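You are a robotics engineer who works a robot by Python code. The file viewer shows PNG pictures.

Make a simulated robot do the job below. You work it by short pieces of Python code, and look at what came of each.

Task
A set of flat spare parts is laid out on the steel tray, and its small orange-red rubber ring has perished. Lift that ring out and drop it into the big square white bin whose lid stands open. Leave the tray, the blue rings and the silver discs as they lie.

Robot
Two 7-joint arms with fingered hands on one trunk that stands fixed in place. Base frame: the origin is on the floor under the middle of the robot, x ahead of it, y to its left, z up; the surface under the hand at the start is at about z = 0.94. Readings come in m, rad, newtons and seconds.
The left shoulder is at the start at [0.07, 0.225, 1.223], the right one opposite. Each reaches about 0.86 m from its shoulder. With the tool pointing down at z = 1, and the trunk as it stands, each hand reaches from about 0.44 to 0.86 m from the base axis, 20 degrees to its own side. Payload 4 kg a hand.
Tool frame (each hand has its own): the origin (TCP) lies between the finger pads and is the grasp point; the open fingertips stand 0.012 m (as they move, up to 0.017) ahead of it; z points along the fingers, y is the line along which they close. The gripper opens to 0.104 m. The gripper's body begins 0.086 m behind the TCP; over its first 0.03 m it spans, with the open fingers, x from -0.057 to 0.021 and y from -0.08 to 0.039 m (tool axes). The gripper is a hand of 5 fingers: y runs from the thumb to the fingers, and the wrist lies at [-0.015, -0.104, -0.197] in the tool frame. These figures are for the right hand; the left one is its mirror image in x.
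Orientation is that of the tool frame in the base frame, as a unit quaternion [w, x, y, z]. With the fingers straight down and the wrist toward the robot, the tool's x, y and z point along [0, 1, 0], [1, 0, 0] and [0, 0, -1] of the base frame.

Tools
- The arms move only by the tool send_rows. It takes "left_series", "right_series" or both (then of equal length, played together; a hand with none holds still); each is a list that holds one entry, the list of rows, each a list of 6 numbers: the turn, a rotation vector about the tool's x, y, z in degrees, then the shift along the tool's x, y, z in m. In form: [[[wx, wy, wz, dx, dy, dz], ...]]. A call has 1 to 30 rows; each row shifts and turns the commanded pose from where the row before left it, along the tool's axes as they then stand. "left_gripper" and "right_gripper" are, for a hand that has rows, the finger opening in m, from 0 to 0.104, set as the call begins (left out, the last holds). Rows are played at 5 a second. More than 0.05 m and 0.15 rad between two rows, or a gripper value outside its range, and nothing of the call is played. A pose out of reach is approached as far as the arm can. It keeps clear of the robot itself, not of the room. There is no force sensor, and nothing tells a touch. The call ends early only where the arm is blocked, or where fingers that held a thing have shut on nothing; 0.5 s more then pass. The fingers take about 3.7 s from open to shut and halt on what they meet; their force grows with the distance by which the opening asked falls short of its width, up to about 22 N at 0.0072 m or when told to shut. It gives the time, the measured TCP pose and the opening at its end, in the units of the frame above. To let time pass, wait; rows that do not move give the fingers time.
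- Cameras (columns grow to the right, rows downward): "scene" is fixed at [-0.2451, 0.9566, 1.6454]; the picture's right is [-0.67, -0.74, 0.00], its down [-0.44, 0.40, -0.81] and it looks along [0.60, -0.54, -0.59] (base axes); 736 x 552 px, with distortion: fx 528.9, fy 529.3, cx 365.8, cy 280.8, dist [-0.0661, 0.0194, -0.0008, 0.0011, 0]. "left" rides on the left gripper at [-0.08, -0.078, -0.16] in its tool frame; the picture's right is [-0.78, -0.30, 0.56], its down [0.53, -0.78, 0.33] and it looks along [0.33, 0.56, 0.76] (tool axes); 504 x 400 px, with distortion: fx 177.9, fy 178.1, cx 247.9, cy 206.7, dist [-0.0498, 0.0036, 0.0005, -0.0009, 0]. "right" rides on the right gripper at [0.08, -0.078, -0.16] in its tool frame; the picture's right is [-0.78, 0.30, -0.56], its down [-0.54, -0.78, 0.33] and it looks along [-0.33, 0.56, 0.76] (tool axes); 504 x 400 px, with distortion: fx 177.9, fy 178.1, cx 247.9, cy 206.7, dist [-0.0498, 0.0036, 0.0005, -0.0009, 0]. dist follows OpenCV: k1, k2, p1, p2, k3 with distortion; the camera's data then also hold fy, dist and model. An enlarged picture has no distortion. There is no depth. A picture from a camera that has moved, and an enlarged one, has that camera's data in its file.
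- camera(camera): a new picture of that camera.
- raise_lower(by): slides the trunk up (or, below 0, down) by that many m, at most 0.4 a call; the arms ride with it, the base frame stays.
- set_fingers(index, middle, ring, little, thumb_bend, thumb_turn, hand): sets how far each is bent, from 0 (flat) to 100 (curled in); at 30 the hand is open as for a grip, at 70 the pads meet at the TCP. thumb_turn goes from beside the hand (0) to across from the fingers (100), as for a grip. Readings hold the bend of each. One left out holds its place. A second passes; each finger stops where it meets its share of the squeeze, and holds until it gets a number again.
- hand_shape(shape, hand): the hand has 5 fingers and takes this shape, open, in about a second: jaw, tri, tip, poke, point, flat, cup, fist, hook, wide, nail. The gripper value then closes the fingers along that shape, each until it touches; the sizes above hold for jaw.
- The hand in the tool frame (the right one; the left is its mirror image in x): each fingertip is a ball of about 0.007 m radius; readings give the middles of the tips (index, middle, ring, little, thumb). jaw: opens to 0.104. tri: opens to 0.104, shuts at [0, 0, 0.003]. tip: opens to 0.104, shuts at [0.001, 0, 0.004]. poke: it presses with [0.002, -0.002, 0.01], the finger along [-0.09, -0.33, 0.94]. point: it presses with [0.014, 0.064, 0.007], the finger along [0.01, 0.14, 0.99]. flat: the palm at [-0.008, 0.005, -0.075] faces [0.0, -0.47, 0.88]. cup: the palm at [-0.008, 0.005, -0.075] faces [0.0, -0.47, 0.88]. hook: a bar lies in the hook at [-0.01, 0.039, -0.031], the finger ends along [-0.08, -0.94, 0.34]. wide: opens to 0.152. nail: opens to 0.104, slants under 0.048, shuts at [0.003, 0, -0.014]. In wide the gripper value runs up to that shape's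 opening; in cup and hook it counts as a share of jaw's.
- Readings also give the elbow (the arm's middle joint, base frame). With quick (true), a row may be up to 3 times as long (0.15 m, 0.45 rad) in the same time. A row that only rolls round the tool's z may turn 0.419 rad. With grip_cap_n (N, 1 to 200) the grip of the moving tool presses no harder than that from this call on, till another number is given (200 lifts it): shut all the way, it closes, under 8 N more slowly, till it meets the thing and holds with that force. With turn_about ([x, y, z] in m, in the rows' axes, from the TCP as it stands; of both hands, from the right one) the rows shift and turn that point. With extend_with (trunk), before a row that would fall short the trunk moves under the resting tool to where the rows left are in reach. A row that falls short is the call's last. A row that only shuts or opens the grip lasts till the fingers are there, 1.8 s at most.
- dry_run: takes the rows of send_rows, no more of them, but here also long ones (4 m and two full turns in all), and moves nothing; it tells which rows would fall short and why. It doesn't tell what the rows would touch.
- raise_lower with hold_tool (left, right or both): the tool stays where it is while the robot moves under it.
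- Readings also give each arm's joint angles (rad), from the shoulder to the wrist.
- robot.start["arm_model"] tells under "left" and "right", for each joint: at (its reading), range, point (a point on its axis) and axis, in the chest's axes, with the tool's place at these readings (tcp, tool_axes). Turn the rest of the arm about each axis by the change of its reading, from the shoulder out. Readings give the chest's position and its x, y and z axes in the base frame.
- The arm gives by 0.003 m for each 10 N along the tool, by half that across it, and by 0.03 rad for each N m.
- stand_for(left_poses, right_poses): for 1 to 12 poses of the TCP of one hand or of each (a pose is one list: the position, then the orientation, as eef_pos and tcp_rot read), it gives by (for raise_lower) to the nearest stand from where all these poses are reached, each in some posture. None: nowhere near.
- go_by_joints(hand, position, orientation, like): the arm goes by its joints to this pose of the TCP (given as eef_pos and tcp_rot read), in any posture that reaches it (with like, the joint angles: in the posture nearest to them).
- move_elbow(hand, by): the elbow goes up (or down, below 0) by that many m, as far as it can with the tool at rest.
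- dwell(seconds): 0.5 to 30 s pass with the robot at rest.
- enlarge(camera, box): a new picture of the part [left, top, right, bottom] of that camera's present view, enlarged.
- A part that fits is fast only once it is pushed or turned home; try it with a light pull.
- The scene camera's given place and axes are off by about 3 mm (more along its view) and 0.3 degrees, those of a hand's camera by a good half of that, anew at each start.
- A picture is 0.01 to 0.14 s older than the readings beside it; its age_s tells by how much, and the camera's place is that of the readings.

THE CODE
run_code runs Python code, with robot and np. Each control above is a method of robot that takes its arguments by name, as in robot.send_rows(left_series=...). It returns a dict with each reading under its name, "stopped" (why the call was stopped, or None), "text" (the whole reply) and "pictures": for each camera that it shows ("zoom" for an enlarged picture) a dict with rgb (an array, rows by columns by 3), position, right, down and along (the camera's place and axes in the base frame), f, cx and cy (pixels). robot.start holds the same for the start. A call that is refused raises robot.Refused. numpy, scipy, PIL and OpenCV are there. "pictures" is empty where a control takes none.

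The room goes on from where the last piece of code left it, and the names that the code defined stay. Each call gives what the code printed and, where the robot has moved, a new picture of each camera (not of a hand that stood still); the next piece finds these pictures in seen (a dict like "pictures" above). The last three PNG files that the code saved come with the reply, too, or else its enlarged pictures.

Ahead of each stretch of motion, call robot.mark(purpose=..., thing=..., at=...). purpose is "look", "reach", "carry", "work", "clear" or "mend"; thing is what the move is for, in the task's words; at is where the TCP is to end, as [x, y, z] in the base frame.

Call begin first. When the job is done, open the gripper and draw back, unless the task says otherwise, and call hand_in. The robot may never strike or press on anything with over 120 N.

Request:
begin()

```text
The code runs in /workdir/runs/start0.
t: 0.0
left_eef_pos: [0.5154, 0.3297, 1.2255]
left_tcp_rot: [0.001, 0.707, 0.708, 0.0]
left_gripper_width: 0.1037
left_shape: jaw
left_bend: [30.0, 30.0, 30.0, 30.0, 30.0, 97.0]
left_fingertips: [[-0.0057, 0.0586, 0.0029], [0.0109, 0.0586, 0.0042], [0.0279, 0.0607, 0.0], [0.0426, 0.0576, -0.0189], [0.0003, -0.0594, 0.0018]]
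left_joint angles: [1.253, 0.883, -0.403, 1.873, 1.096, -2.002, 0.541]
left_elbow: [0.2801, 0.4776, 1.1726]
right_eef_pos: [0.5915, -0.1519, 1.1679]
right_tcp_rot: [-0.001, 0.707, 0.707, 0.0]
right_gripper_width: 0.1036
right_shape: jaw
right_bend: [30.0, 30.0, 30.0, 30.0, 30.0, 97.0]
right_fingertips: [[0.0058, 0.0576, 0.0032], [-0.0106, 0.0593, 0.0035], [-0.0276, 0.059, 0.0009], [-0.0429, 0.0571, -0.0191], [0.0003, -0.0595, 0.002]]
right_joint angles: [1.365, 0.527, -0.822, 1.738, 0.88, -1.852, 0.829]
right_elbow: [0.3557, -0.3787, 1.1758]
trunk travel left (down, up): [-0.718, 0.222]
chest position: [-0.0003, 0.0001, 1.2217]
chest axes: [[1.0, 0.0, -0.0002], [0.0, 1.0, -0.0001], [0.0002, 0.0001, 1.0]]
at 0 s; pictures: scene, right, left
```

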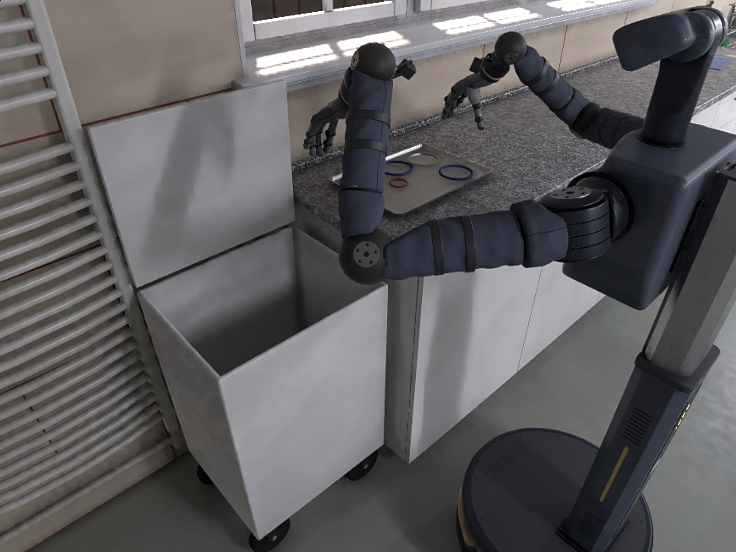

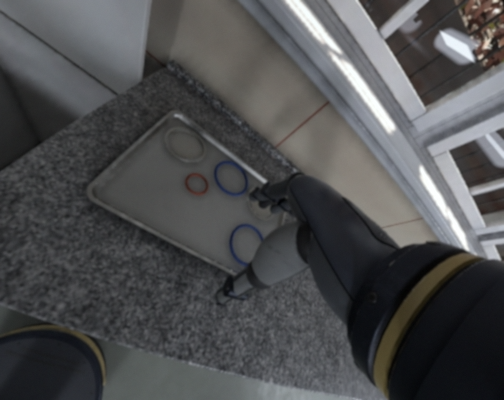

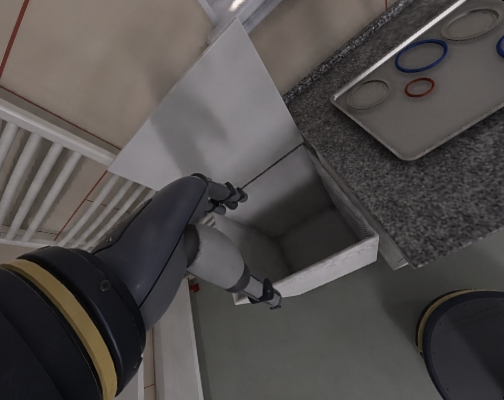

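```python
import numpy as np, cv2
from PIL import Image
P=robot.start['pictures']
for k,v in P.items():
    print(k,{a:(b if a!='rgb' else b.shape) for a,b in v.items()})
print([k for k in robot.start.keys()])
print(robot.start['arm_model'])
zs=robot.enlarge(camera='scene',box=[350,130,470,220])['pictures']['zoom']
zl=robot.enlarge(camera='left',box=[378,55,462,122])['pictures']['zoom']
zr=robot.enlarge(camera='right',box=[155,150,239,217])['pictures']['zoom']
for z in (zs,zl,zr):print({a:(b if a!='rgb' else b.shape) for a,b in z.items()})
```

```text
scene {'position': array([-0.2451,  0.9566,  1.6454]), 'right': array([-0.6749, -0.738 ,  0.    ]), 'down': array([-0.4354,  0.3981, -0.8074]), 'along': array([ 0.5958, -0.5449, -0.59  ]), 'f': 528.9, 'cx': 365.8, 'cy': 280.8, 'fy': 529.3, 'dist': array([-0.0661,  0.0194, -0.0008,  0.0011,  0.    ]), 'model': 'radial', 'age_s': 0.092, 'rgb': (552, 736, 3)}
right {'position': array([ 0.5134, -0.0712,  1.3267]), 'right': array([ 0.2961, -0.7761,  0.5566]), 'down': array([-0.776 , -0.5354, -0.3335]), 'along': array([ 0.5568, -0.3332, -0.7609]), 'f': 177.9, 'cx': 247.9, 'cy': 206.7, 'fy': 178.1, 'dist': array([-0.0498,  0.0036,  0.0005, -0.0009,  0.    ]), 'model': 'radial', 'age_s': 0.044, 'rgb': (400, 504, 3)}
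left {'position': array([0.4372, 0.25  , 1.3851]), 'right': array([-0.2963, -0.7764, -0.5564]), 'down': array([-0.7765,  0.5349, -0.333 ]), 'along': array([ 0.556 ,  0.3334, -0.7614]), 'f': 177.9, 'cx': 247.9, 'cy': 206.7, 'fy': 178.1, 'dist': array([-0.0498,  0.0036,  0.0005, -0.0009,  0.    ]), 'model': 'radial', 'age_s': 0.034, 'rgb': (400, 504, 3)}
['stopped', 'text', 't', 'left_eef_pos', 'left_tcp_rot', 'left_gripper_width', 'left_shape', 'left_bend', 'left_fingertips', 'left_joint angles', 'left_elbow', 'right_eef_pos', 'right_tcp_rot', 'right_gripper_width', 'right_shape', 'right_bend', 'right_fingertips', 'right_joint angles', 'right_elbow', 'trunk travel left (down, up)', 'chest position', 'chest axes', 'pictures', 'arm_model']
{'left': {'at': [1.25262, 0.88401, -0.40317, 1.87256, 1.09572, -2.00172, 0.54053], 'range': [[-1.15192, 2.96706], [-0.40143, 2.56563], [-2.56563, 2.56563], [0.03491, 2.51327], [-2.86234, 2.86234], [-2.00713, 2.00713], [-3.00197, 3.00197]], 'point': [[0.0698, 0.1549, 0.0001], [0.0698, 0.2249, 0.0001], [0.1294, 0.3015, -0.0195], [0.28, 0.4751, -0.0497], [0.3317, 0.442, 0.0307], [0.4099, 0.3435, 0.1999], [0.443, 0.3435, 0.156]], 'axis': [[0.0, -1.0, -0.0001], [0.3127, -0.0001, 0.9498], [-0.6023, -0.7733, 0.1982], [0.5529, -0.5832, -0.5952], [-0.3708, 0.4675, -0.8025], [-0.4108, -0.8575, -0.3098], [-0.602, -0.0001, 0.7985]], 'slides': [False, False, False, False, False, False, False], 'tcp': [0.5144, 0.3285, 0.0026], 'tool_axes': [[-0.0001, 1.0, 0.0001], [1.0, 0.0001, 0.0002], [0.0002, 0.0001, -1.0]]}, 'right': {'at': [1.36415, 0.52622, -0.82222, 1.738, 0.87895, -1.8511, 0.82833], 'range': [[-1.15192, 2.96706], [-0.40143, 2.56563], [-2.56563, 2.56563], [0.03491, 2.51327], [-2.86234, 2.86234], [-2.00713, 2.00713], [-3.00197, 3.00197]], 'point':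 [[0.0698, -0.1551, 0.0001], [0.0698, -0.2251, 0.0001], [0.1535, -0.2748, -0.0175], [0.359, -0.3782, -0.0466], [0.4123, -0.3157, 0.0126], [0.4865, -0.1664, 0.1416], [0.5196, -0.1664, 0.0976]], 'axis': [[0.0, -1.0, -0.0001], [-0.2049, 0.0001, -0.9788], [0.8463, -0.5023, -0.1772], [-0.1845, -0.5885, 0.7872], [0.3519, 0.7083, 0.612], [0.589, -0.6757, 0.4433], [0.6018, 0.0006, -0.7987]], 'slides': [False, False, False, False, False, False, False], 'tcp': [0.5909, -0.1513, -0.0557], 'tool_axes': [[-0.0007, 1.0, 0.0002], [1.0, 0.0007, 0.0], [0.0, 0.0002, -1.0]]}}
{'position': array([-0.2451,  0.9566,  1.6454]), 'right': array([-0.6749, -0.738 ,  0.    ]), 'down': array([-0.4354,  0.3981, -0.8074]), 'along': array([ 0.5958, -0.5449, -0.59  ]), 'f': 3204.8, 'cx': 98.4, 'cy': 918.8, 'age_s': 0.092, 'rgb': (550, 736, 3)}
{'position': array([0.4372, 0.25  , 1.3851]), 'right': array([-0.2963, -0.7764, -0.5564]), 'down': array([-0.7765,  0.5349, -0.333 ]), 'along': array([ 0.556 ,  0.3334, -0.7614]), 'f': 842.7, 'cx': -643.0, 'cy': 812.6, 'age_s': 0.034, 'rgb': (396, 504, 3)}
{'position': array([ 0.5134, -0.0712,  1.3267]), 'right': array([ 0.2961, -0.7761,  0.5566]), 'down': array([-0.776 , -0.5354, -0.3335]), 'along': array([ 0.5568, -0.3332, -0.7609]), 'f': 1033.0, 'cx': 552.5, 'cy': 334.8, 'age_s': 0.044, 'rgb': (396, 504, 3)}
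at 0 s; pictures: 002_zoom.png, 003_zoom.png, 004_zoom.png
```

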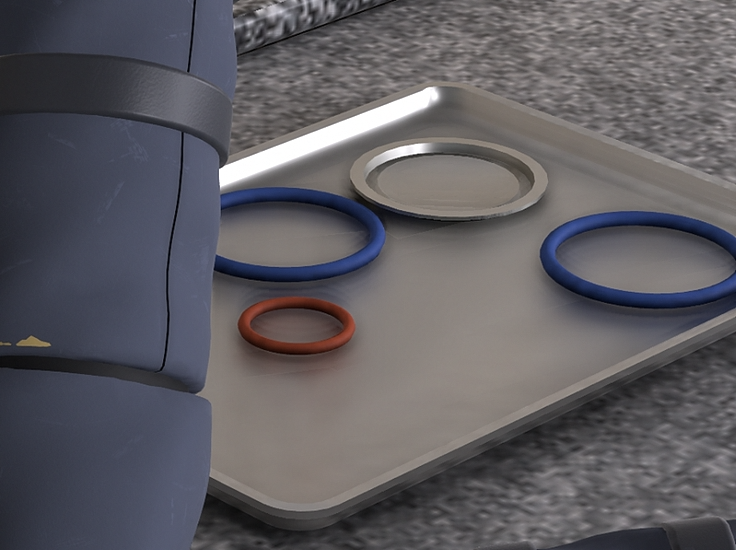

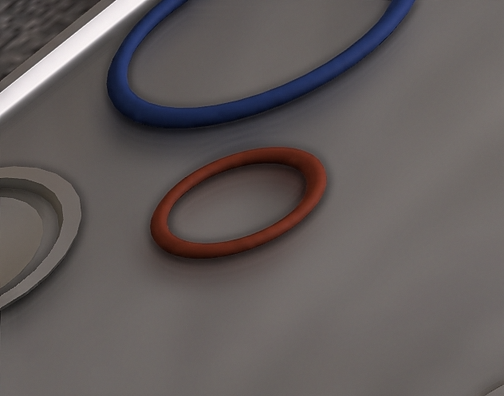

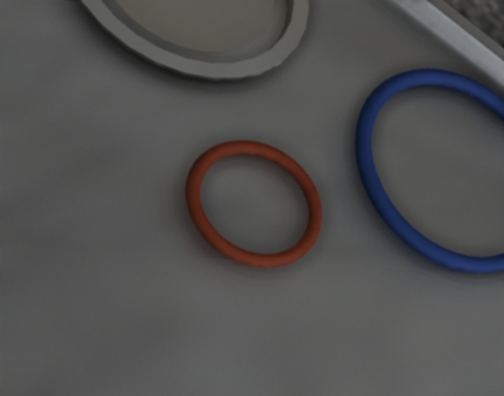

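```python
from scipy.optimize import least_squares
from scipy.spatial.transform import Rotation as Rot
def ray(c,u,v):
    if 'dist' in c:
        K=np.array([[c['f'],0,c['cx']],[0,c.get('fy',c['f']),c['cy']],[0,0,1]])
        x,y=cv2.undistortPoints(np.array([[[u,v]]],float),K,np.array(c['dist']))[0,0]
    else: x,y=(u-c['cx'])/c['f'],(v-c['cy'])/c['f']
    d=np.array(c['along'])+x*np.array(c['right'])+y*np.array(c['down'])
    return np.array(c['position']),d/np.linalg.norm(d)
def proj(c,p):
    p=np.atleast_2d(p)-c['position']
    q=np.stack([p@c['right'],p@c['down'],p@c['along']],1)
    K=np.array([[c['f'],0,c['cx']],[0,c.get('fy',c['f']),c['cy']],[0,0,1]])
    return cv2.projectPoints(q,np.zeros(3),np.zeros(3),K,np.array(c.get('dist',np.zeros(5)),float))[0][:,0]
def onz(c,u,v,z):
    o,d=ray(c,u,v);return o+d*(z-o[2])/d[2]
def tri(rs):
    A=sum(np.eye(3)-np.outer(d,d) for o,d in rs);b=sum((np.eye(3)-np.outer(d,d))@o for o,d in rs)
    p=np.linalg.solve(A,b);return p,[np.linalg.norm(np.cross(p-o,d)) for o,d in rs]
def redmask(c):
    a=c['rgb'].astype(float)
    return ((a[...,0]-a[...,1])>22)&(a[...,0]>1.45*a[...,1])
def ell(c):
    m=redmask(c).astype(np.uint8)
    cs,h=cv2.findContours(m,cv2.RETR_CCOMP,cv2.CHAIN_APPROX_NONE)
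    cs=sorted(cs,key=cv2.contourArea)[::-1]
    return cs[0][:,0],cs[1][:,0]
rs=[]
for z in (zs,zl,zr):
    o,i=ell(z);eo=cv2.fitEllipse(o);ei=cv2.fitEllipse(i);print(eo,ei)
    rs.append(ray(z,*eo[0]))
p,e=tri(rs);print(p,e)
print(tri(rs[1:]),tri(rs[:2]),tri([rs[0],rs[2]]))
def circ(pts):
    A=np.c_[2*pts[:,:2],np.ones(len(pts))];s=np.linalg.lstsq(A,(pts[:,:2]**2).sum(1),rcond=None)[0]
    return s[:2],np.sqrt(s[2]+s[0]**2+s[1]**2)
for z in (zs,zl,zr):
    for c in ell(z):
        pts=np.array([onz(z,u,v,p[2]) for u,v in c])
        print(circ(pts),cv2.fitEllipse((pts[:,:2]*1000).astype(np.float32)))
z1=robot.enlarge(camera='left',box=[320,0,504,170])['pictures']['zoom']
z2=robot.enlarge(camera='right',box=[70,90,310,290])['pictures']['zoom']
z3=robot.enlarge(camera='scene',box=[100,170,420,410])['pictures']['zoom']
```

```text
((296.6805114746094, 324.85589599609375), (56.56816482543945, 117.60638427734375), 92.61663818359375) ((297.2475280761719, 324.6040344238281), (36.809635162353516, 90.16767883300781), 90.1568832397461)
((238.68362426757812, 201.71871948242188), (94.15975952148438, 183.98306274414062), 69.25211334228516) ((237.30056762695312, 201.8857421875), (70.36508178710938, 146.68182373046875), 69.89404296875)
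((253.76678466796875, 203.74758911132812), (117.70064544677734, 142.7748565673828), 125.56493377685547) ((254.53378295898438, 203.68641662597656), (92.23765563964844, 117.01049041748047), 123.3070297241211)
[ 0.75443339 -0.08907153  0.95295907] [np.float64(0.0008310090225011388), np.float64(0.0006541468828297353), np.float64(0.0010052284717001298)]
(array([ 0.7536121 , -0.08850215,  0.95484071]), [np.float64(0.0005165152695339861), np.float64(0.000516515269533932)]) (array([ 0.75607047, -0.09145558,  0.95074968]), [np.float64(0.00013274806469867236), np.float64(0.00013274806469878997)]) (array([ 0.75480099, -0.08890434,  0.95254603]), [np.float64(0.0008408200419089519), np.float64(0.0008408200419090301)])
(array([ 0.75331745, -0.0884164 ]), np.float64(0.030496487149899963)) ((753.3602905273438, -88.36514282226562), (57.45927810668945, 63.31355667114258), 52.65765380859375)
(array([ 0.75319434, -0.0885333 ]), np.float64(0.021156243318792293)) ((753.1384887695312, -88.58256530761719), (40.79633331298828, 44.50553894042969), 151.6849822998047)
(array([ 0.75554931, -0.08913595]), np.float64(0.02932498025976282)) ((755.5462036132812, -89.14254760742188), (57.27568817138672, 59.62322998046875), 50.30219268798828)
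(array([ 0.75545655, -0.08907682]), np.float64(0.022508665816011058)) ((755.4503173828125, -89.07776641845703), (44.48007583618164, 45.79383850097656), 152.38795471191406)
(array([ 0.75652053, -0.08916902]), np.float64(0.028487466276562196)) ((756.5287475585938, -89.1639633178711), (56.167762756347656, 57.71805191040039), 95.50753784179688)
(array([ 0.75635196, -0.08921   ]), np.float64(0.02280919027914046)) ((756.3485107421875, -89.21441650390625), (45.155677795410156, 46.129669189453125), 15.054387092590332)
at 0 s; pictures: 005_zoom.png, 006_zoom.png, 007_zoom.png
```

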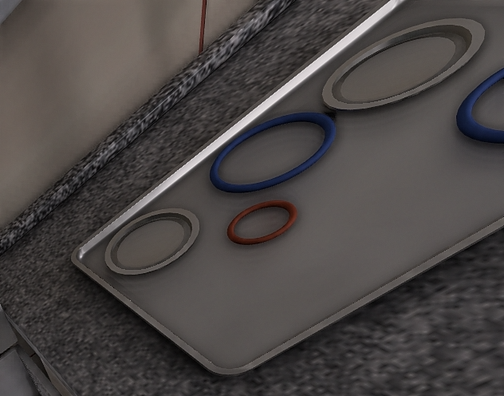

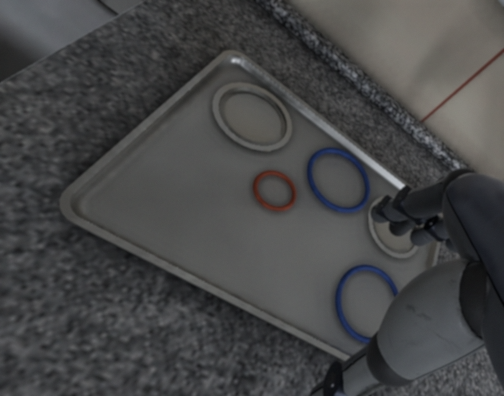

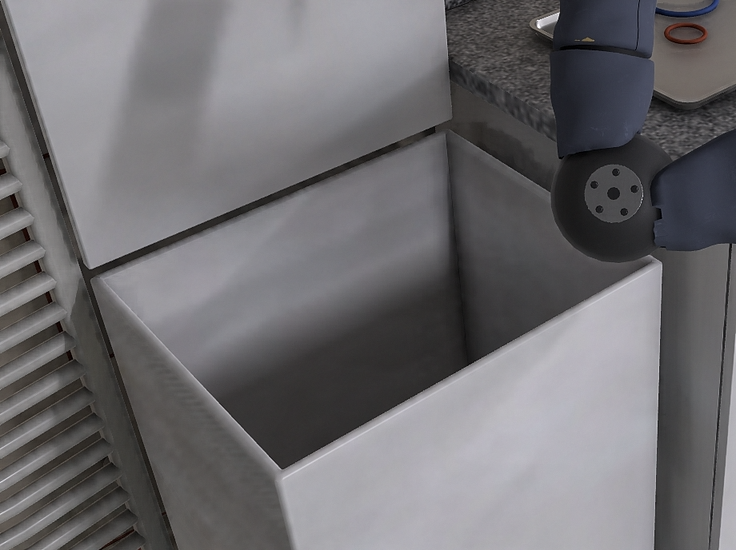

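```python
S,L,R=P['scene'],P['left'],P['right']
print('far right',tri([ray(z3,447,130),ray(L,304,143)]))
print('near right',tri([ray(z3,661,261),ray(L,378,236)]))
print('near left',tri([ray(z3,280,475),ray(L,234,297)]))
for h in (0.85,0.88,0.9):
    print(h,[onz(z3,u,v,h).round(3) for u,v in [(447,130),(661,261),(280,475),(91,278)]])
print('lid top',tri([ray(S,286,81),ray(L,238,18)]),tri([ray(S,87,127),ray(L,108,169)]))
def top(c,z,x0=0.5,x1=1.0,y0=-0.4,y1=0.2,s=1500):
    xs=x1-np.arange(int((x1-x0)*s))/s; ys=y1-np.arange(int((y1-y0)*s))/s
    X,Y=np.meshgrid(xs,ys,indexing='ij')
    uv=proj(c,np.c_[X.ravel(),Y.ravel(),np.full(X.size,z)]).reshape(*X.shape,2).astype(np.float32)
    im=cv2.remap(c['rgb'],uv[...,0],uv[...,1],cv2.INTER_CUBIC).copy()
    for x in np.arange(np.ceil(x0*20)/20,x1,0.05):
        r=int((x1-x)*s);cv2.line(im,(0,r),(im.shape[1],r),(0,120,0),1);cv2.putText(im,'%.2f'%x,(0,r),0,0.4,(255,255,0))
    for y in np.arange(np.ceil(y0*20)/20,y1,0.05):
        r=int((y1-y)*s);cv2.line(im,(r,0),(r,im.shape[0]),(0,120,0),1);cv2.putText(im,'%.2f'%y,(r,12),0,0.4,(255,255,0))
    return im
Image.fromarray(top(z2,0.952)).save('t2.png');Image.fromarray(top(z1,0.952)).save('t1.png')
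```

```text
far right (array([0.94127314, 0.17607691, 0.82873568]), [np.float64(0.000575454744225614), np.float64(0.000575454744225759)])
near right (array([0.52580274, 0.17734291, 0.83485687]), [np.float64(0.0011341841637736926), np.float64(0.0011341841637736892)])
near left (array([0.544689  , 0.66551157, 0.82414542]), [np.float64(0.00813628100735647), np.float64(0.008136281007356356)])
0.85 [array([0.91 , 0.196, 0.85 ]), array([0.511, 0.191, 0.85 ]), array([0.51 , 0.672, 0.85 ]), array([0.912, 0.677, 0.85 ])]
0.88 [array([0.866, 0.225, 0.88 ]), array([0.482, 0.22 , 0.88 ]), array([0.482, 0.683, 0.88 ]), array([0.868, 0.688, 0.88 ])]
0.9 [array([0.837, 0.244, 0.9  ]), array([0.463, 0.239, 0.9  ]), array([0.463, 0.69 , 0.9  ]), array([0.839, 0.695, 0.9  ])]
lid top (array([0.90930443, 0.17699872, 1.26917527]), [np.float64(0.00039169382380775653), np.float64(0.00039169382380792333)]) (array([0.92124538, 0.67327277, 1.26857454]), [np.float64(0.0019548888859895652), np.float64(0.001954888885989999)])
at 0 s; pictures: t2.png, t1.png
```

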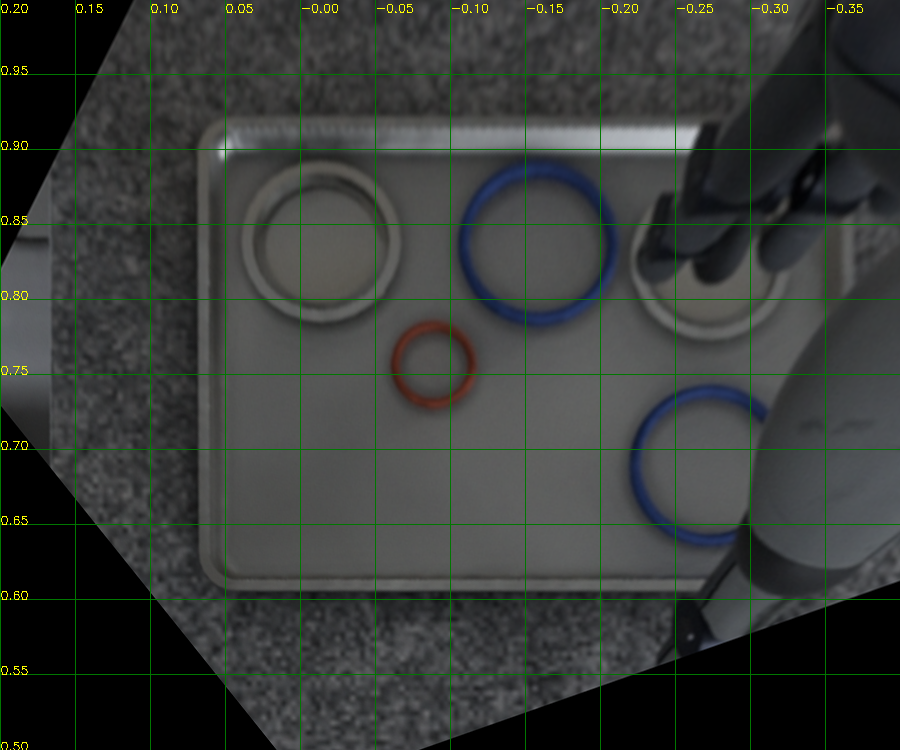

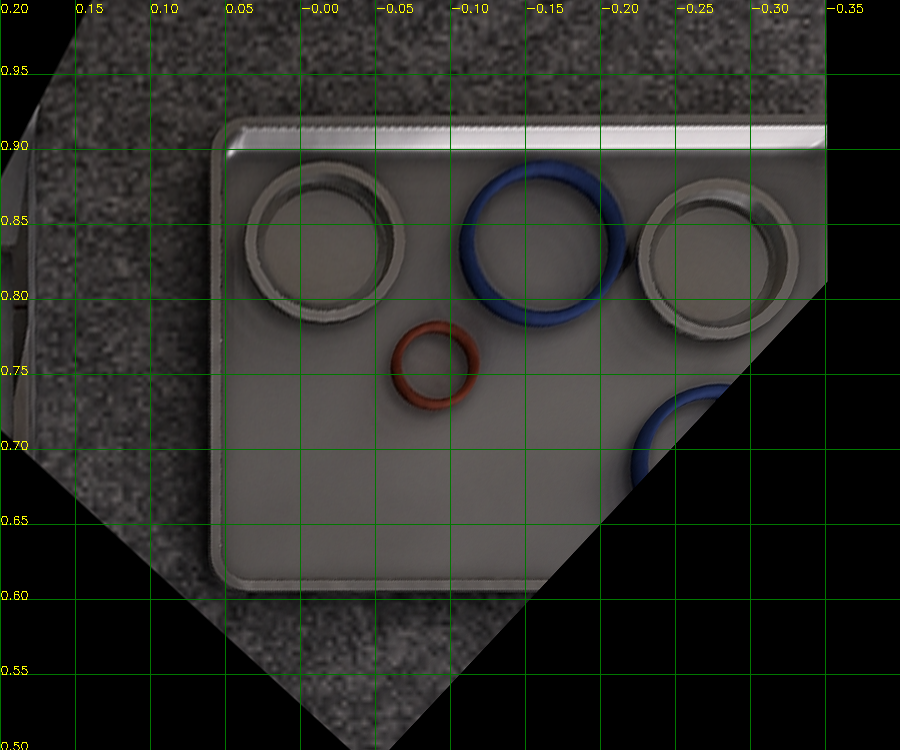

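```python
def q2R(q): return Rot.from_quat([q[1],q[2],q[3],q[0]])
def Rdown(yaw): return Rot.from_euler('z',yaw,degrees=True)*Rot.from_matrix(np.array([[0,1,0],[1,0,0],[0,0,-1.]]).T)
def R2q(r):
    q=r.as_quat();return [q[3],q[0],q[1],q[2]]
def rows_from(p0,R0,poses):
    rows=[]
    for p,Rr in poses:
        rows.append([float(a) for a in np.r_[(R0.inv()*Rr).as_rotvec(degrees=True),R0.inv().apply(np.array(p)-p0)]])
        p0,R0=np.array(p),Rr
    return rows
st=robot.start
cp,cR=np.array(st['right_eef_pos']),q2R(st['right_tcp_rot'])
rows=rows_from(cp,cR,[([0.729,-0.092,1.0],Rdown(0)),([0.729,-0.092,0.94],Rdown(0)),([0.729,-0.092,1.03],Rdown(0)),([0.72,0.15,1.03],Rdown(25)),([0.71,0.31,0.97],Rdown(38)),([0.71,0.32,0.92],Rdown(38))])
print(robot.dry_run(right_series=[rows])['text'])
```

```text
right hand would fall short: row 4, 5, 6 (row 4: the arm is stretched; short by 0.012 m and 0.017 rad; no clear posture reaches the last pose from here; with extend_with the robot looks for a place from which the rows are in reach)
right fingertips at the last pose, as now bent (base frame): [[0.752, 0.361, 0.915], [0.763, 0.348, 0.914], [0.773, 0.335, 0.918], [0.781, 0.322, 0.937], [0.663, 0.284, 0.916]]
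at 0 s; pictures: scene
```

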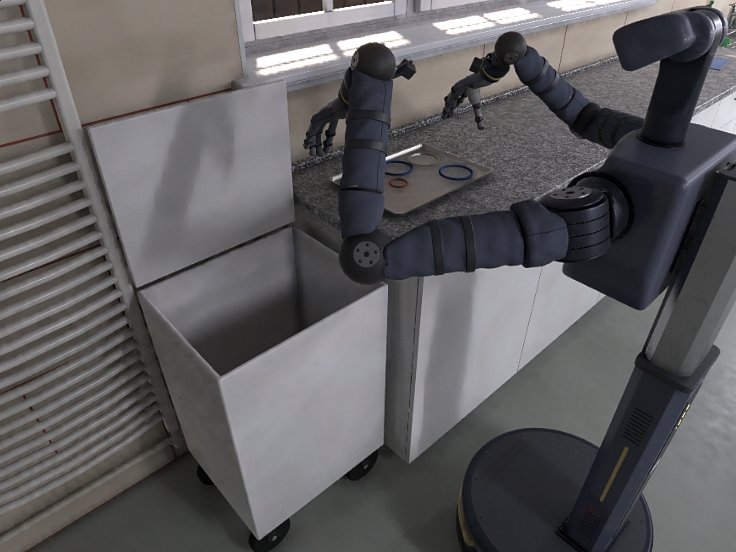

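```python
def Rt(yaw,tilt): return Rot.from_euler('z',yaw,degrees=True)*Rot.from_euler('y',-tilt,degrees=True)*Rdown(0)
for tgt,yaw,tilt in [([0.63,0.28,0.93],40,20),([0.65,0.30,0.93],40,25),([0.64,0.29,0.90],40,25),([0.66,0.31,0.93],40,35),([0.62,0.27,0.90],40,15)]:
    rows=rows_from(cp,cR,[([0.729,-0.092,1.0],Rdown(0)),([0.729,-0.092,0.93],Rdown(0)),([0.729,-0.092,1.0],Rdown(0)),([0.68,0.12,1.02],Rt(yaw*.6,tilt*.6)),([tgt[0],tgt[1]-0.02,1.0],Rt(yaw,tilt)),(tgt,Rt(yaw,tilt))])
    print(tgt,yaw,tilt,robot.dry_run(right_series=[rows])['text'])
    print('wrist',tgt+Rt(yaw,tilt).apply([-0.015,-0.104,-0.197]),'cam',tgt+Rt(yaw,tilt).apply([0.08,-0.078,-0.16]))
```

```text
[0.63, 0.28, 0.93] 40 20 every row is in reach
right fingertips at the last pose, as now bent (base frame): [[0.668, 0.321, 0.945], [0.68, 0.309, 0.945], [0.69, 0.295, 0.948], [0.693, 0.278, 0.966], [0.588, 0.245, 0.906]]
wrist [0.51316328 0.16238124 1.07954935] cam [0.48050856 0.25899437 1.05367325]
[0.65, 0.3, 0.93] 40 25 right hand would fall short: row 6 (row 6: the arm would meet the robot's body; short by 0.025 m and 0.0 rad; the last pose is in reach with the trunk moved by -0.1 m; with extend_with the robot looks for a place from which the rows are in reach)
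right fingertips at the last pose, as now bent (base frame): [[0.687, 0.34, 0.95], [0.699, 0.328, 0.95], [0.709, 0.313, 0.953], [0.711, 0.296, 0.97], [0.609, 0.267, 0.901]]
wrist [0.52365988 0.17440694 1.06459033] cam [0.49262467 0.272379   1.04204502]
[0.64, 0.29, 0.9] 40 25 right hand would fall short: row 6 (row 6: the arm would meet the robot's body; short by 0.007 m and 0.0 rad; the last pose is in reach with the trunk moved by -0.15 m; with extend_with the robot looks for a place from which the rows are in reach)
right fingertips at the last pose, as now bent (base frame): [[0.677, 0.33, 0.92], [0.689, 0.317, 0.92], [0.699, 0.303, 0.923], [0.701, 0.286, 0.94], [0.599, 0.257, 0.871]]
wrist [0.51365988 0.16440694 1.03459033] cam [0.48262467 0.262379   1.01204502]
[0.66, 0.31, 0.93] 40 35 right hand would fall short: row 6 (row 6: the arm would meet the robot's body; short by 0.031 m and 0.0 rad; the last pose is in reach with the trunk moved by -0.1 m; with extend_with the robot looks for a place from which the rows are in reach)
right fingertips at the last pose, as now bent (base frame): [[0.693, 0.347, 0.959], [0.705, 0.335, 0.959], [0.715, 0.32, 0.962], [0.715, 0.301, 0.977], [0.623, 0.28, 0.893]]
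wrist [0.51782225 0.17111759 1.031721  ] cam [0.48932985 0.27122332 1.01632537]
[0.62, 0.27, 0.9] 40 15 every row is in reach
right fingertips at the last pose, as now bent (base frame): [[0.659, 0.312, 0.91], [0.671, 0.299, 0.91], [0.681, 0.286, 0.914], [0.686, 0.27, 0.931], [0.576, 0.234, 0.881]]
wrist [0.51362926 0.16116324 1.06337021] cam [0.4791388  0.25623601 1.03436025]
at 0 s; pictures: scene
```

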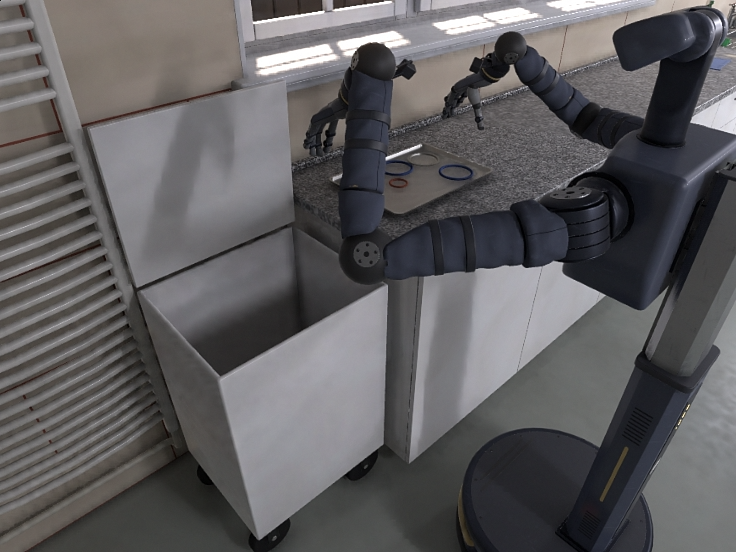

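```python
from scipy.spatial.transform import Slerp
def show(r):
    for k in ('stopped','t','right_eef_pos','right_tcp_rot','right_gripper_width','right_bend','right_fingertips','right_joint angles','right_elbow','chest position'): print(k,r.get(k))
def play(poses,**kw):
    global cp,cR
    rows=rows_from(cp,cR,poses)
    r=robot.send_rows(right_series=[rows],**kw)
    cp,cR=np.array(poses[-1][0],float),poses[-1][1]
    show(r);return r
def line(p1,R1,n,ease=True):
    s=np.arange(1,n+1)/n
    if ease: s=0.5*s+0.5*(3*s**2-2*s**3)
    sl=Slerp([0,1],Rot.concatenate([cR,R1]))
    return [(cp+(np.array(p1)-cp)*a,sl(min(a,1))) for a in s]
robot.mark(purpose='reach',thing='small orange-red rubber ring',at=[0.729,-0.092,0.945])
r=robot.hand_shape(shape='nail',hand='right');show(r)
r=play(line([0.729,-0.092,0.995],Rdown(0),12),right_gripper=0.02)
print(r['text'])
```

```text
stopped None
t 0.9
right_eef_pos [0.5914, -0.152, 1.168]
right_tcp_rot [-0.001, 0.707, 0.707, 0.0]
right_gripper_width 0.1031
right_bend [31.0, 90.0, 92.0, 92.0, 30.0, 97.0]
right_fingertips [[0.0013, 0.0579, 0.0025], [-0.0093, -0.0046, -0.0423], [-0.0246, -0.0077, -0.0497], [-0.0356, -0.009, -0.0554], [0.0003, -0.0595, 0.002]]
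right_joint angles [1.365, 0.527, -0.822, 1.738, 0.878, -1.852, 0.829]
right_elbow [0.3557, -0.3787, 1.1758]
chest position [-0.0003, 0.0001, 1.2217]
stopped None
t 3.8
right_eef_pos [0.7307, -0.0916, 0.9956]
right_tcp_rot [-0.001, 0.707, 0.707, -0.001]
right_gripper_width 0.0203
right_bend [72.0, 93.0, 95.0, 96.0, 50.0, 100.0]
right_fingertips [[0.0024, 0.0171, -0.0139], [-0.0081, -0.0041, -0.047], [-0.0252, -0.0068, -0.0553], [-0.0353, -0.008, -0.0621], [0.0019, -0.0179, -0.0144]]
right_joint angles [1.227, 0.232, -0.981, 1.086, 0.623, -1.319, 0.677]
right_elbow [0.3807, -0.2852, 1.1207]
chest position [-0.0002, 0.0003, 1.2217]
t: 3.8
left_eef_pos: [0.5157, 0.33, 1.2252]
left_tcp_rot: [0.001, 0.707, 0.708, 0.0]
left_gripper_width: 0.1037
left_shape: jaw
left_bend: [30.0, 30.0, 30.0, 30.0, 30.0, 97.0]
left_fingertips: [[-0.0057, 0.0586, 0.0029], [0.0109, 0.0586, 0.0042], [0.0279, 0.0607, 0.0], [0.0426, 0.0576, -0.0189], [0.0003, -0.0594, 0.0018]]
left_joint angles: [1.251, 0.883, -0.403, 1.873, 1.096, -2.0, 0.539]
left_elbow: [0.2801, 0.4776, 1.1726]
right_eef_pos: [0.7307, -0.0916, 0.9956]
right_tcp_rot: [-0.001, 0.707, 0.707, -0.001]
right_gripper_width: 0.0203
right_shape: nail
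right_bend: [72.0, 93.0, 95.0, 96.0, 50.0, 100.0]
right_fingertips: [[0.0024, 0.0171, -0.0139], [-0.0081, -0.0041, -0.047], [-0.0252, -0.0068, -0.0553], [-0.0353, -0.008, -0.0621], [0.0019, -0.0179, -0.0144]]
right_joint angles: [1.227, 0.232, -0.981, 1.086, 0.623, -1.319, 0.677]
right_elbow: [0.3807, -0.2852, 1.1207]
right joints allow a turn about the tool's z of: [1.047, -1.222]
trunk travel left (down, up): [-0.718, 0.222]
chest position: [-0.0002, 0.0003, 1.2217]
chest axes: [[1.0, 0.0, -0.0002], [0.0, 1.0, -0.0002], [0.0002, 0.0002, 1.0]]
at 4 s; pictures: scene, right
```

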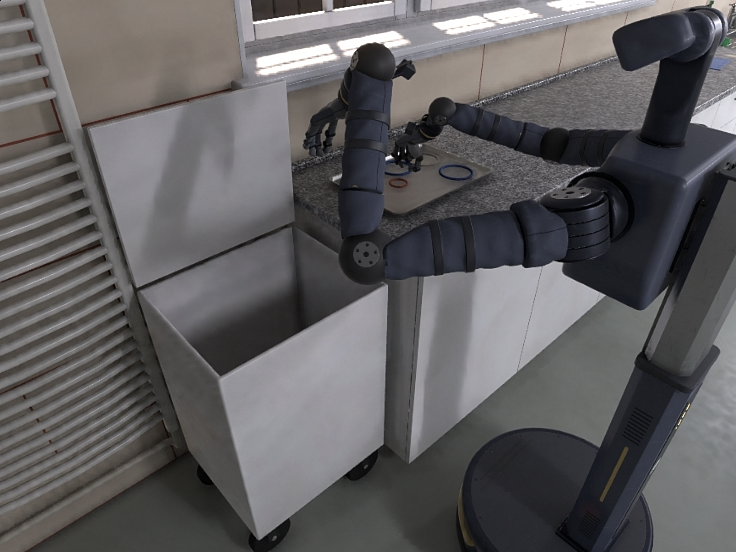

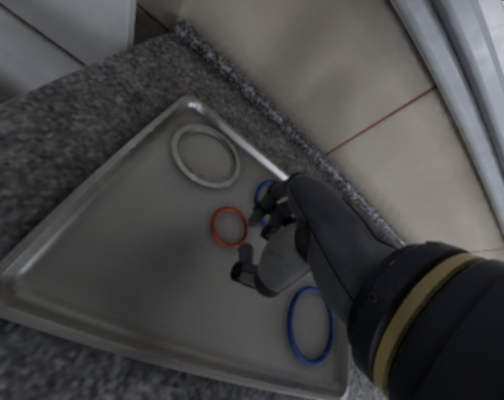

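```python
zr2=robot.enlarge(camera='right',box=[185,190,310,290])['pictures']['zoom']
zs2=robot.enlarge(camera='scene',box=[350,115,470,205])['pictures']['zoom']
zl2=robot.enlarge(camera='left',box=[395,35,495,115])['pictures']['zoom']
def ringpts(z):
    m=redmask(z);v,u=np.nonzero(m);return u,v
u,v=ringpts(zr2)
for h in (0.946,0.949,0.952,0.955):
    out=[]
    for z in (zs,zl,zr,zr2):
        u,v=ringpts(z);pts=np.array([onz(z,a,b,h) for a,b in zip(u[::3],v[::3])]);c,rad=circ(pts);out.append(np.r_[c,rad].round(4))
    print(h,out)
tips=np.array(r['right_eef_pos'])+q2R(r['right_tcp_rot']).apply(r['right_fingertips'])
print(tips)
for z in (zr2,zs2,zl2): print(proj(z,tips[[0,4]]))
```

```text
0.946 [array([ 0.7633, -0.0989,  0.0265]), array([ 0.7606, -0.0946,  0.0266]), array([ 0.761 , -0.0895,  0.0263]), array([ 0.7592, -0.0903,  0.0263])]
0.949 [array([ 0.759 , -0.0943,  0.0264]), array([ 0.7584, -0.0922,  0.0264]), array([ 0.759 , -0.0894,  0.0261]), array([ 0.7576, -0.0892,  0.0259])]
0.952 [array([ 0.7547, -0.0898,  0.0263]), array([ 0.7562, -0.0899,  0.0262]), array([ 0.7571, -0.0892,  0.0259]), array([ 0.7561, -0.0881,  0.0255])]
0.955 [array([ 0.7503, -0.0853,  0.0262]), array([ 0.754 , -0.0875,  0.026 ]), array([ 0.7551, -0.0891,  0.0257]), array([ 0.7546, -0.087 ,  0.0251])]
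[[ 0.74783925 -0.0892      1.00945157]
 [ 0.72673297 -0.0997      1.04261141]
 [ 0.72405646 -0.1168      1.05091901]
 [ 0.7228757  -0.1269      1.05772238]
 [ 0.71284081 -0.0897      1.01005058]]
[[279.82400274 118.91463823]
 [243.08537887 237.22620389]]
[[310.53480553 311.59495128]
 [364.03487838 332.65704705]]
[[153.54373649 180.13248798]
 [220.4021552  199.45394368]]
at 4 s; pictures: 019_zoom.png, 020_zoom.png, 021_zoom.png
```

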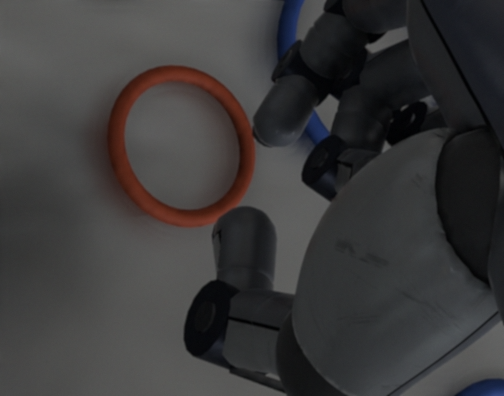

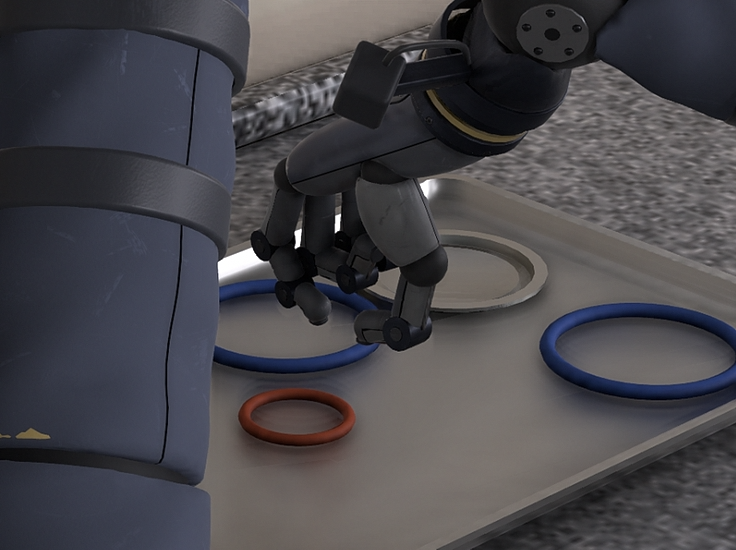

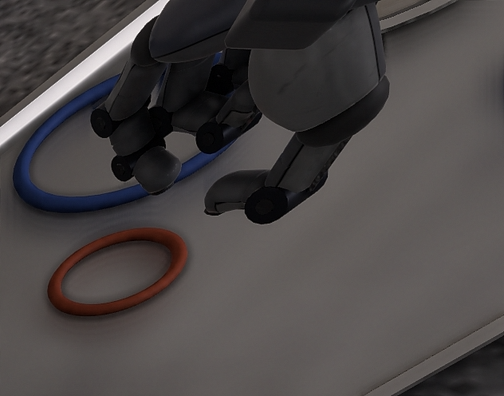

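```python
print('thumb knuckle cap',tri([ray(zs2,396,334),ray(zl2,265,206),ray(zr2,204,317)]))
print('index nail',tri([ray(zs2,317,323),ray(zl2,163,191),ray(zr2,258,141)]))
print('thumb nail',tri([ray(zs2,360,341),ray(zl2,208,213)]))
print('index dip cap',tri([ray(zs2,283,294),ray(zl2,120,169)]))
print('index pip cap',tri([ray(zs2,260,245),ray(zl2,100,121)]))
a=robot.enlarge(camera='scene',box=[385,150,430,184])['pictures']['zoom']
b=robot.enlarge(camera='left',box=[408,55,468,100])['pictures']['zoom']
```

```text
thumb knuckle cap (array([ 0.68830991, -0.08337964,  1.01940998]), [np.float64(0.001124037886941226), np.float64(0.0006674055078815341), np.float64(0.0016591109666588154)])
index nail (array([ 0.73984225, -0.08659385,  1.00727697]), [np.float64(0.0007221421576370751), np.float64(0.0009525952213501072), np.float64(0.00034210390915997264)])
thumb nail (array([ 0.71200717, -0.08550251,  1.00722167]), [np.float64(0.0005783633035020153), np.float64(0.0005783633035022275)])
index dip cap (array([ 0.76223845, -0.0842557 ,  1.01522335]), [np.float64(0.00031138088913532737), np.float64(0.0003113808891352948)])
index pip cap (array([ 0.77965133, -0.08477625,  1.03462347]), [np.float64(0.0005619335771713602), np.float64(0.0005619335771711203)])
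at 4 s; pictures: 022_zoom.png, 023_zoom.png
```

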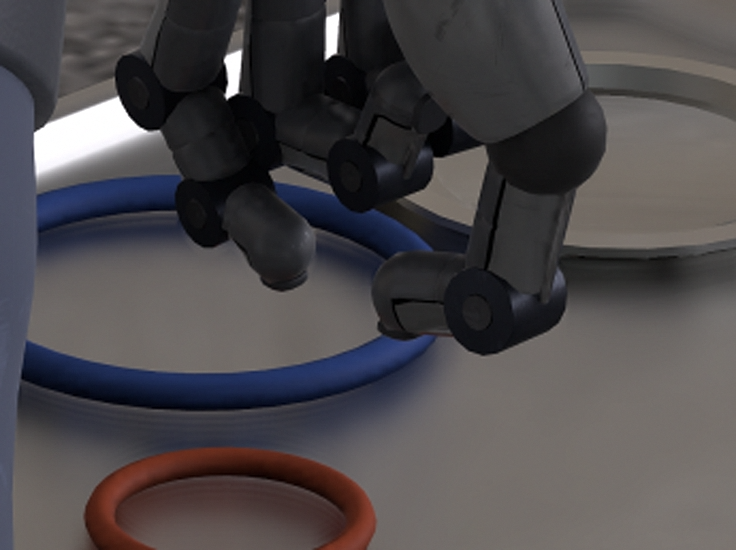

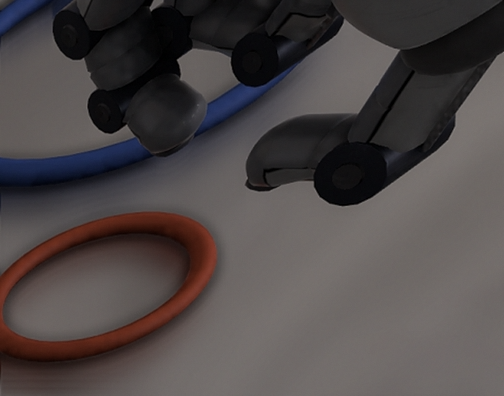

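```python
robot.mark(purpose='reach',thing='small orange-red rubber ring',at=[0.731,-0.093,0.938])
zsq=[0.983,0.968,0.955,0.946,0.941,0.938]
r=play([([0.7295,-0.093,z],Rdown(0)) for z in zsq])
a=robot.enlarge(camera='scene',box=[375,160,430,201])['pictures']['zoom']
b=robot.enlarge(camera='left',box=[395,62,455,110])['pictures']['zoom']
c=robot.enlarge(camera='right',box=[205,185,305,265])['pictures']['zoom']
```

```text
stopped None
t 5.4
right_eef_pos [0.7309, -0.0924, 0.9378]
right_tcp_rot [-0.001, 0.707, 0.707, -0.001]
right_gripper_width 0.0204
right_bend [72.0, 93.0, 95.0, 96.0, 50.0, 100.0]
right_fingertips [[0.0024, 0.0171, -0.0139], [-0.0081, -0.0041, -0.047], [-0.0252, -0.0068, -0.0553], [-0.0353, -0.008, -0.0621], [0.0019, -0.0179, -0.0144]]
right_joint angles [1.152, 0.227, -1.023, 1.044, 0.586, -1.208, 0.703]
right_elbow [0.3723, -0.2832, 1.1008]
chest position [0.0003, 0.0006, 1.2235]
at 5 s; pictures: scene, right, 025_zoom.png, 026_zoom.png, 027_zoom.png
```

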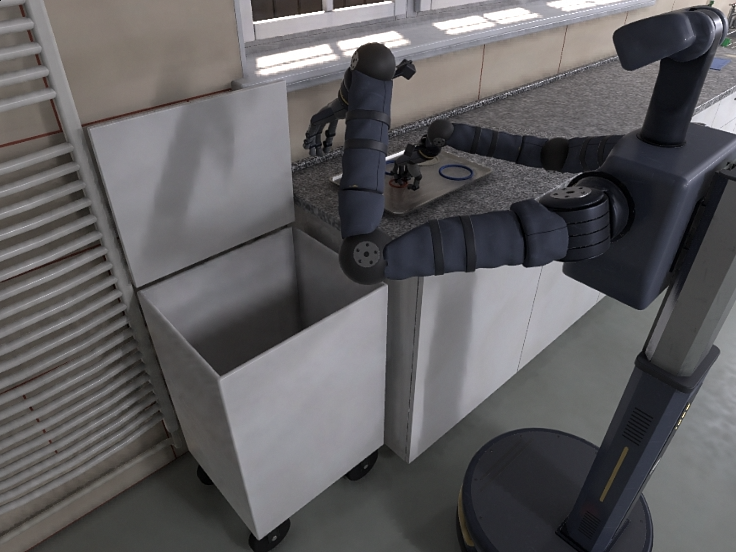

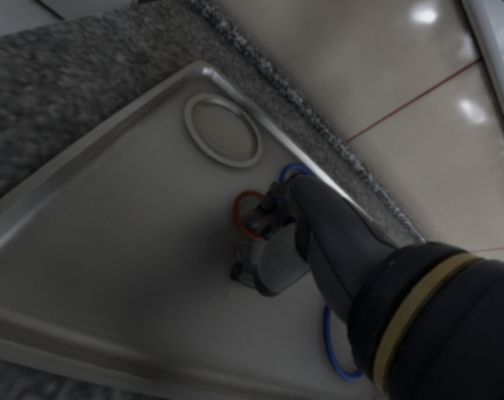

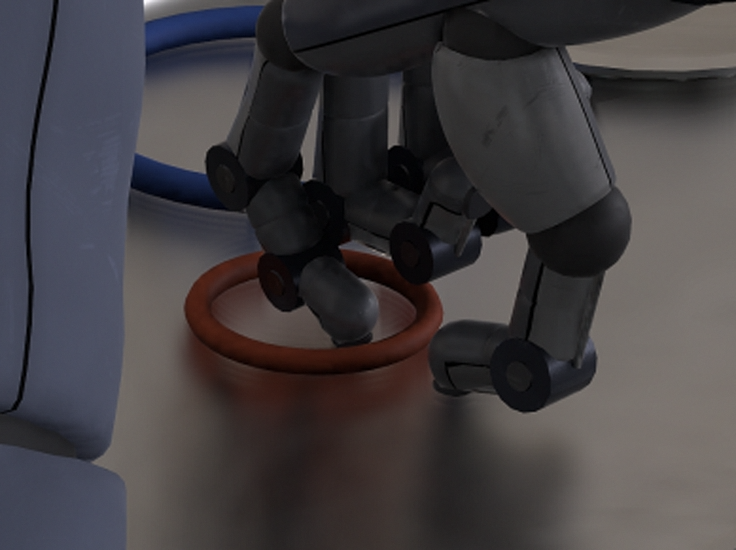

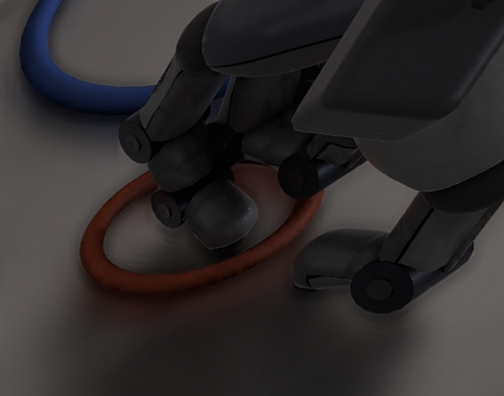

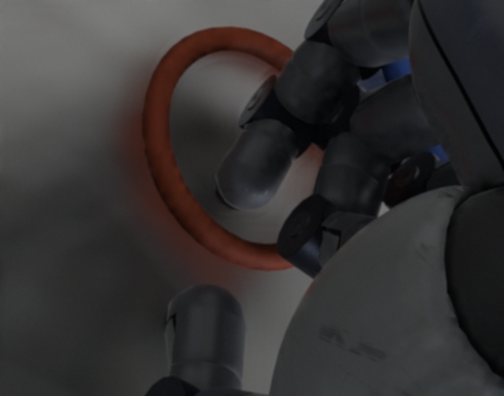

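```python
print('index nail',tri([ray(a,353,342),ray(b,230,250),ray(c,222,203)]))
print('index nail a,b',tri([ray(a,353,343),ray(b,230,251)]))
print('thumb nail',tri([ray(a,440,390),ray(b,300,288)]))
# silhouette fit of a torus: distance of edge rays to the centre circle = cord radius
def edges(z,box=None):
    A=z['rgb'].astype(float)
    m=((A[...,0]>1.7*A[...,1])&(A[...,0]-A[...,1]>20)).astype(np.uint8)
    cs,h=cv2.findContours(m,cv2.RETR_LIST,cv2.CHAIN_APPROX_NONE)
    pts=np.vstack([k[:,0] for k in cs if len(k)>80])
    if box: pts=pts[(pts[:,0]>box[0])&(pts[:,1]>box[1])&(pts[:,0]<box[2])&(pts[:,1]<box[3])]
    return pts[::3]
th=np.linspace(0,2*np.pi,720,endpoint=False)
def fit(z,pts,Rr):
    D=np.array([ray(z,u,v)[1] for u,v in pts]);o=z['position']
    def f(x):
        C=np.c_[x[0]+Rr*np.cos(th),x[1]+Rr*np.sin(th),np.full(len(th),x[2])]-o
        d2=(C**2).sum(1)[None]-(D@C.T)**2
        return (np.sqrt(np.maximum(d2.min(1),1e-12))-x[3])*1000
    s=least_squares(f,[0.758,-0.09,0.949,0.0028],loss='soft_l1',f_scale=0.2,x_scale=0.001);return s.x.round(4),np.median(abs(s.fun)).round(2)
for Rr in (0.0258,0.0262,0.0266):
    print(Rr)
    for z,bx in ((zr,None),(zr2,None),(c,[0,0,272,400]),(zl,None)):
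        print('  ',fit(z,edges(z,bx),Rr))
```

```text
index nail (array([ 0.73932949, -0.0865572 ,  0.95009631]), [np.float64(0.0001518427833535358), np.float64(0.00033759835649514557), np.float64(0.0004879167505717884)])
index nail a,b (array([ 0.73868749, -0.08625978,  0.95013377]), [np.float64(0.00010725435774203886), np.float64(0.00010725435774217773)])
thumb nail (array([ 0.71268622, -0.08657395,  0.94802284]), [np.float64(0.0002939322078591338), np.float64(0.0002939322078588176)])
0.0258
   (array([ 0.7582, -0.0891,  0.95  ,  0.0025]), np.float64(0.09))
   (array([ 0.758 , -0.0893,  0.9482,  0.0025]), np.float64(0.1))
   (array([ 0.7567, -0.0887,  0.9503,  0.0029]), np.float64(0.43))
   (array([ 0.7546, -0.088 ,  0.954 ,  0.0026]), np.float64(0.12))
0.0262
   (array([ 0.762 , -0.0894,  0.9442,  0.0025]), np.float64(0.09))
   (array([ 0.7597, -0.0905,  0.945 ,  0.0025]), np.float64(0.1))
   (array([ 0.7583, -0.0899,  0.948 ,  0.003 ]), np.float64(0.44))
   (array([ 0.7595, -0.0933,  0.9474,  0.0027]), np.float64(0.12))
0.0266
   (array([ 0.7658, -0.0897,  0.9384,  0.0025]), np.float64(0.09))
   (array([ 0.7613, -0.0917,  0.9418,  0.0026]), np.float64(0.1))
   (array([ 0.7599, -0.0911,  0.9457,  0.003 ]), np.float64(0.45))
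   (array([ 0.7645, -0.0985,  0.9407,  0.0027]), np.float64(0.12))
at 5 s; pictures: none, as the robot has not moved
```

```python
robot.mark(purpose='reach',thing='small orange-red rubber ring',at=[0.731,-0.093,0.936])
r=play([([0.7297,-0.093,0.936],Rdown(0))])
touch=r['right_eef_pos'][2]>0.9363 or r['right_fingertips'][0][2]<-0.0142 or r['right_fingertips'][4][2]<-0.0147
print('touch',touch)
if touch:
    r=play([(cp,cR)],right_gripper=0.0,grip_cap_n=5)
a=robot.enlarge(camera='scene',box=[375,160,430,201])['pictures']['zoom']
b=robot.enlarge(camera='left',box=[395,62,455,110])['pictures']['zoom']
c=robot.enlarge(camera='right',box=[205,185,305,265])['pictures']['zoom']
```

```text
stopped None
t 5.9
right_eef_pos [0.7313, -0.0923, 0.9375]
right_tcp_rot [-0.001, 0.707, 0.707, 0.0]
right_gripper_width 0.0204
right_bend [72.0, 93.0, 95.0, 96.0, 50.0, 100.0]
right_fingertips [[0.0024, 0.0171, -0.0139], [-0.0081, -0.0041, -0.047], [-0.0252, -0.0068, -0.0553], [-0.0353, -0.008, -0.0621], [0.0019, -0.0179, -0.0144]]
right_joint angles [1.152, 0.227, -1.023, 1.042, 0.585, -1.204, 0.703]
right_elbow [0.3724, -0.2833, 1.0983]
chest position [0.0001, 0.0005, 1.2235]
touch True
stopped None
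t 7.6
right_eef_pos [0.7307, -0.092, 0.9376]
right_tcp_rot [0.0, 0.707, 0.707, 0.001]
right_gripper_width 0.0019
right_bend [76.0, 96.0, 98.0, 99.0, 50.0, 100.0]
right_fingertips [[0.0042, 0.0062, -0.0146], [-0.0096, -0.0042, -0.0516], [-0.0247, -0.0065, -0.0598], [-0.0359, -0.0083, -0.0663], [0.0032, -0.0113, -0.0152]]
right_joint angles [1.152, 0.227, -1.023, 1.04, 0.585, -1.204, 0.703]
right_elbow [0.3716, -0.2802, 1.0997]
chest position [-0.0, 0.0005, 1.2235]
at 8 s; pictures: scene, right, 031_zoom.png, 032_zoom.png, 033_zoom.png
```

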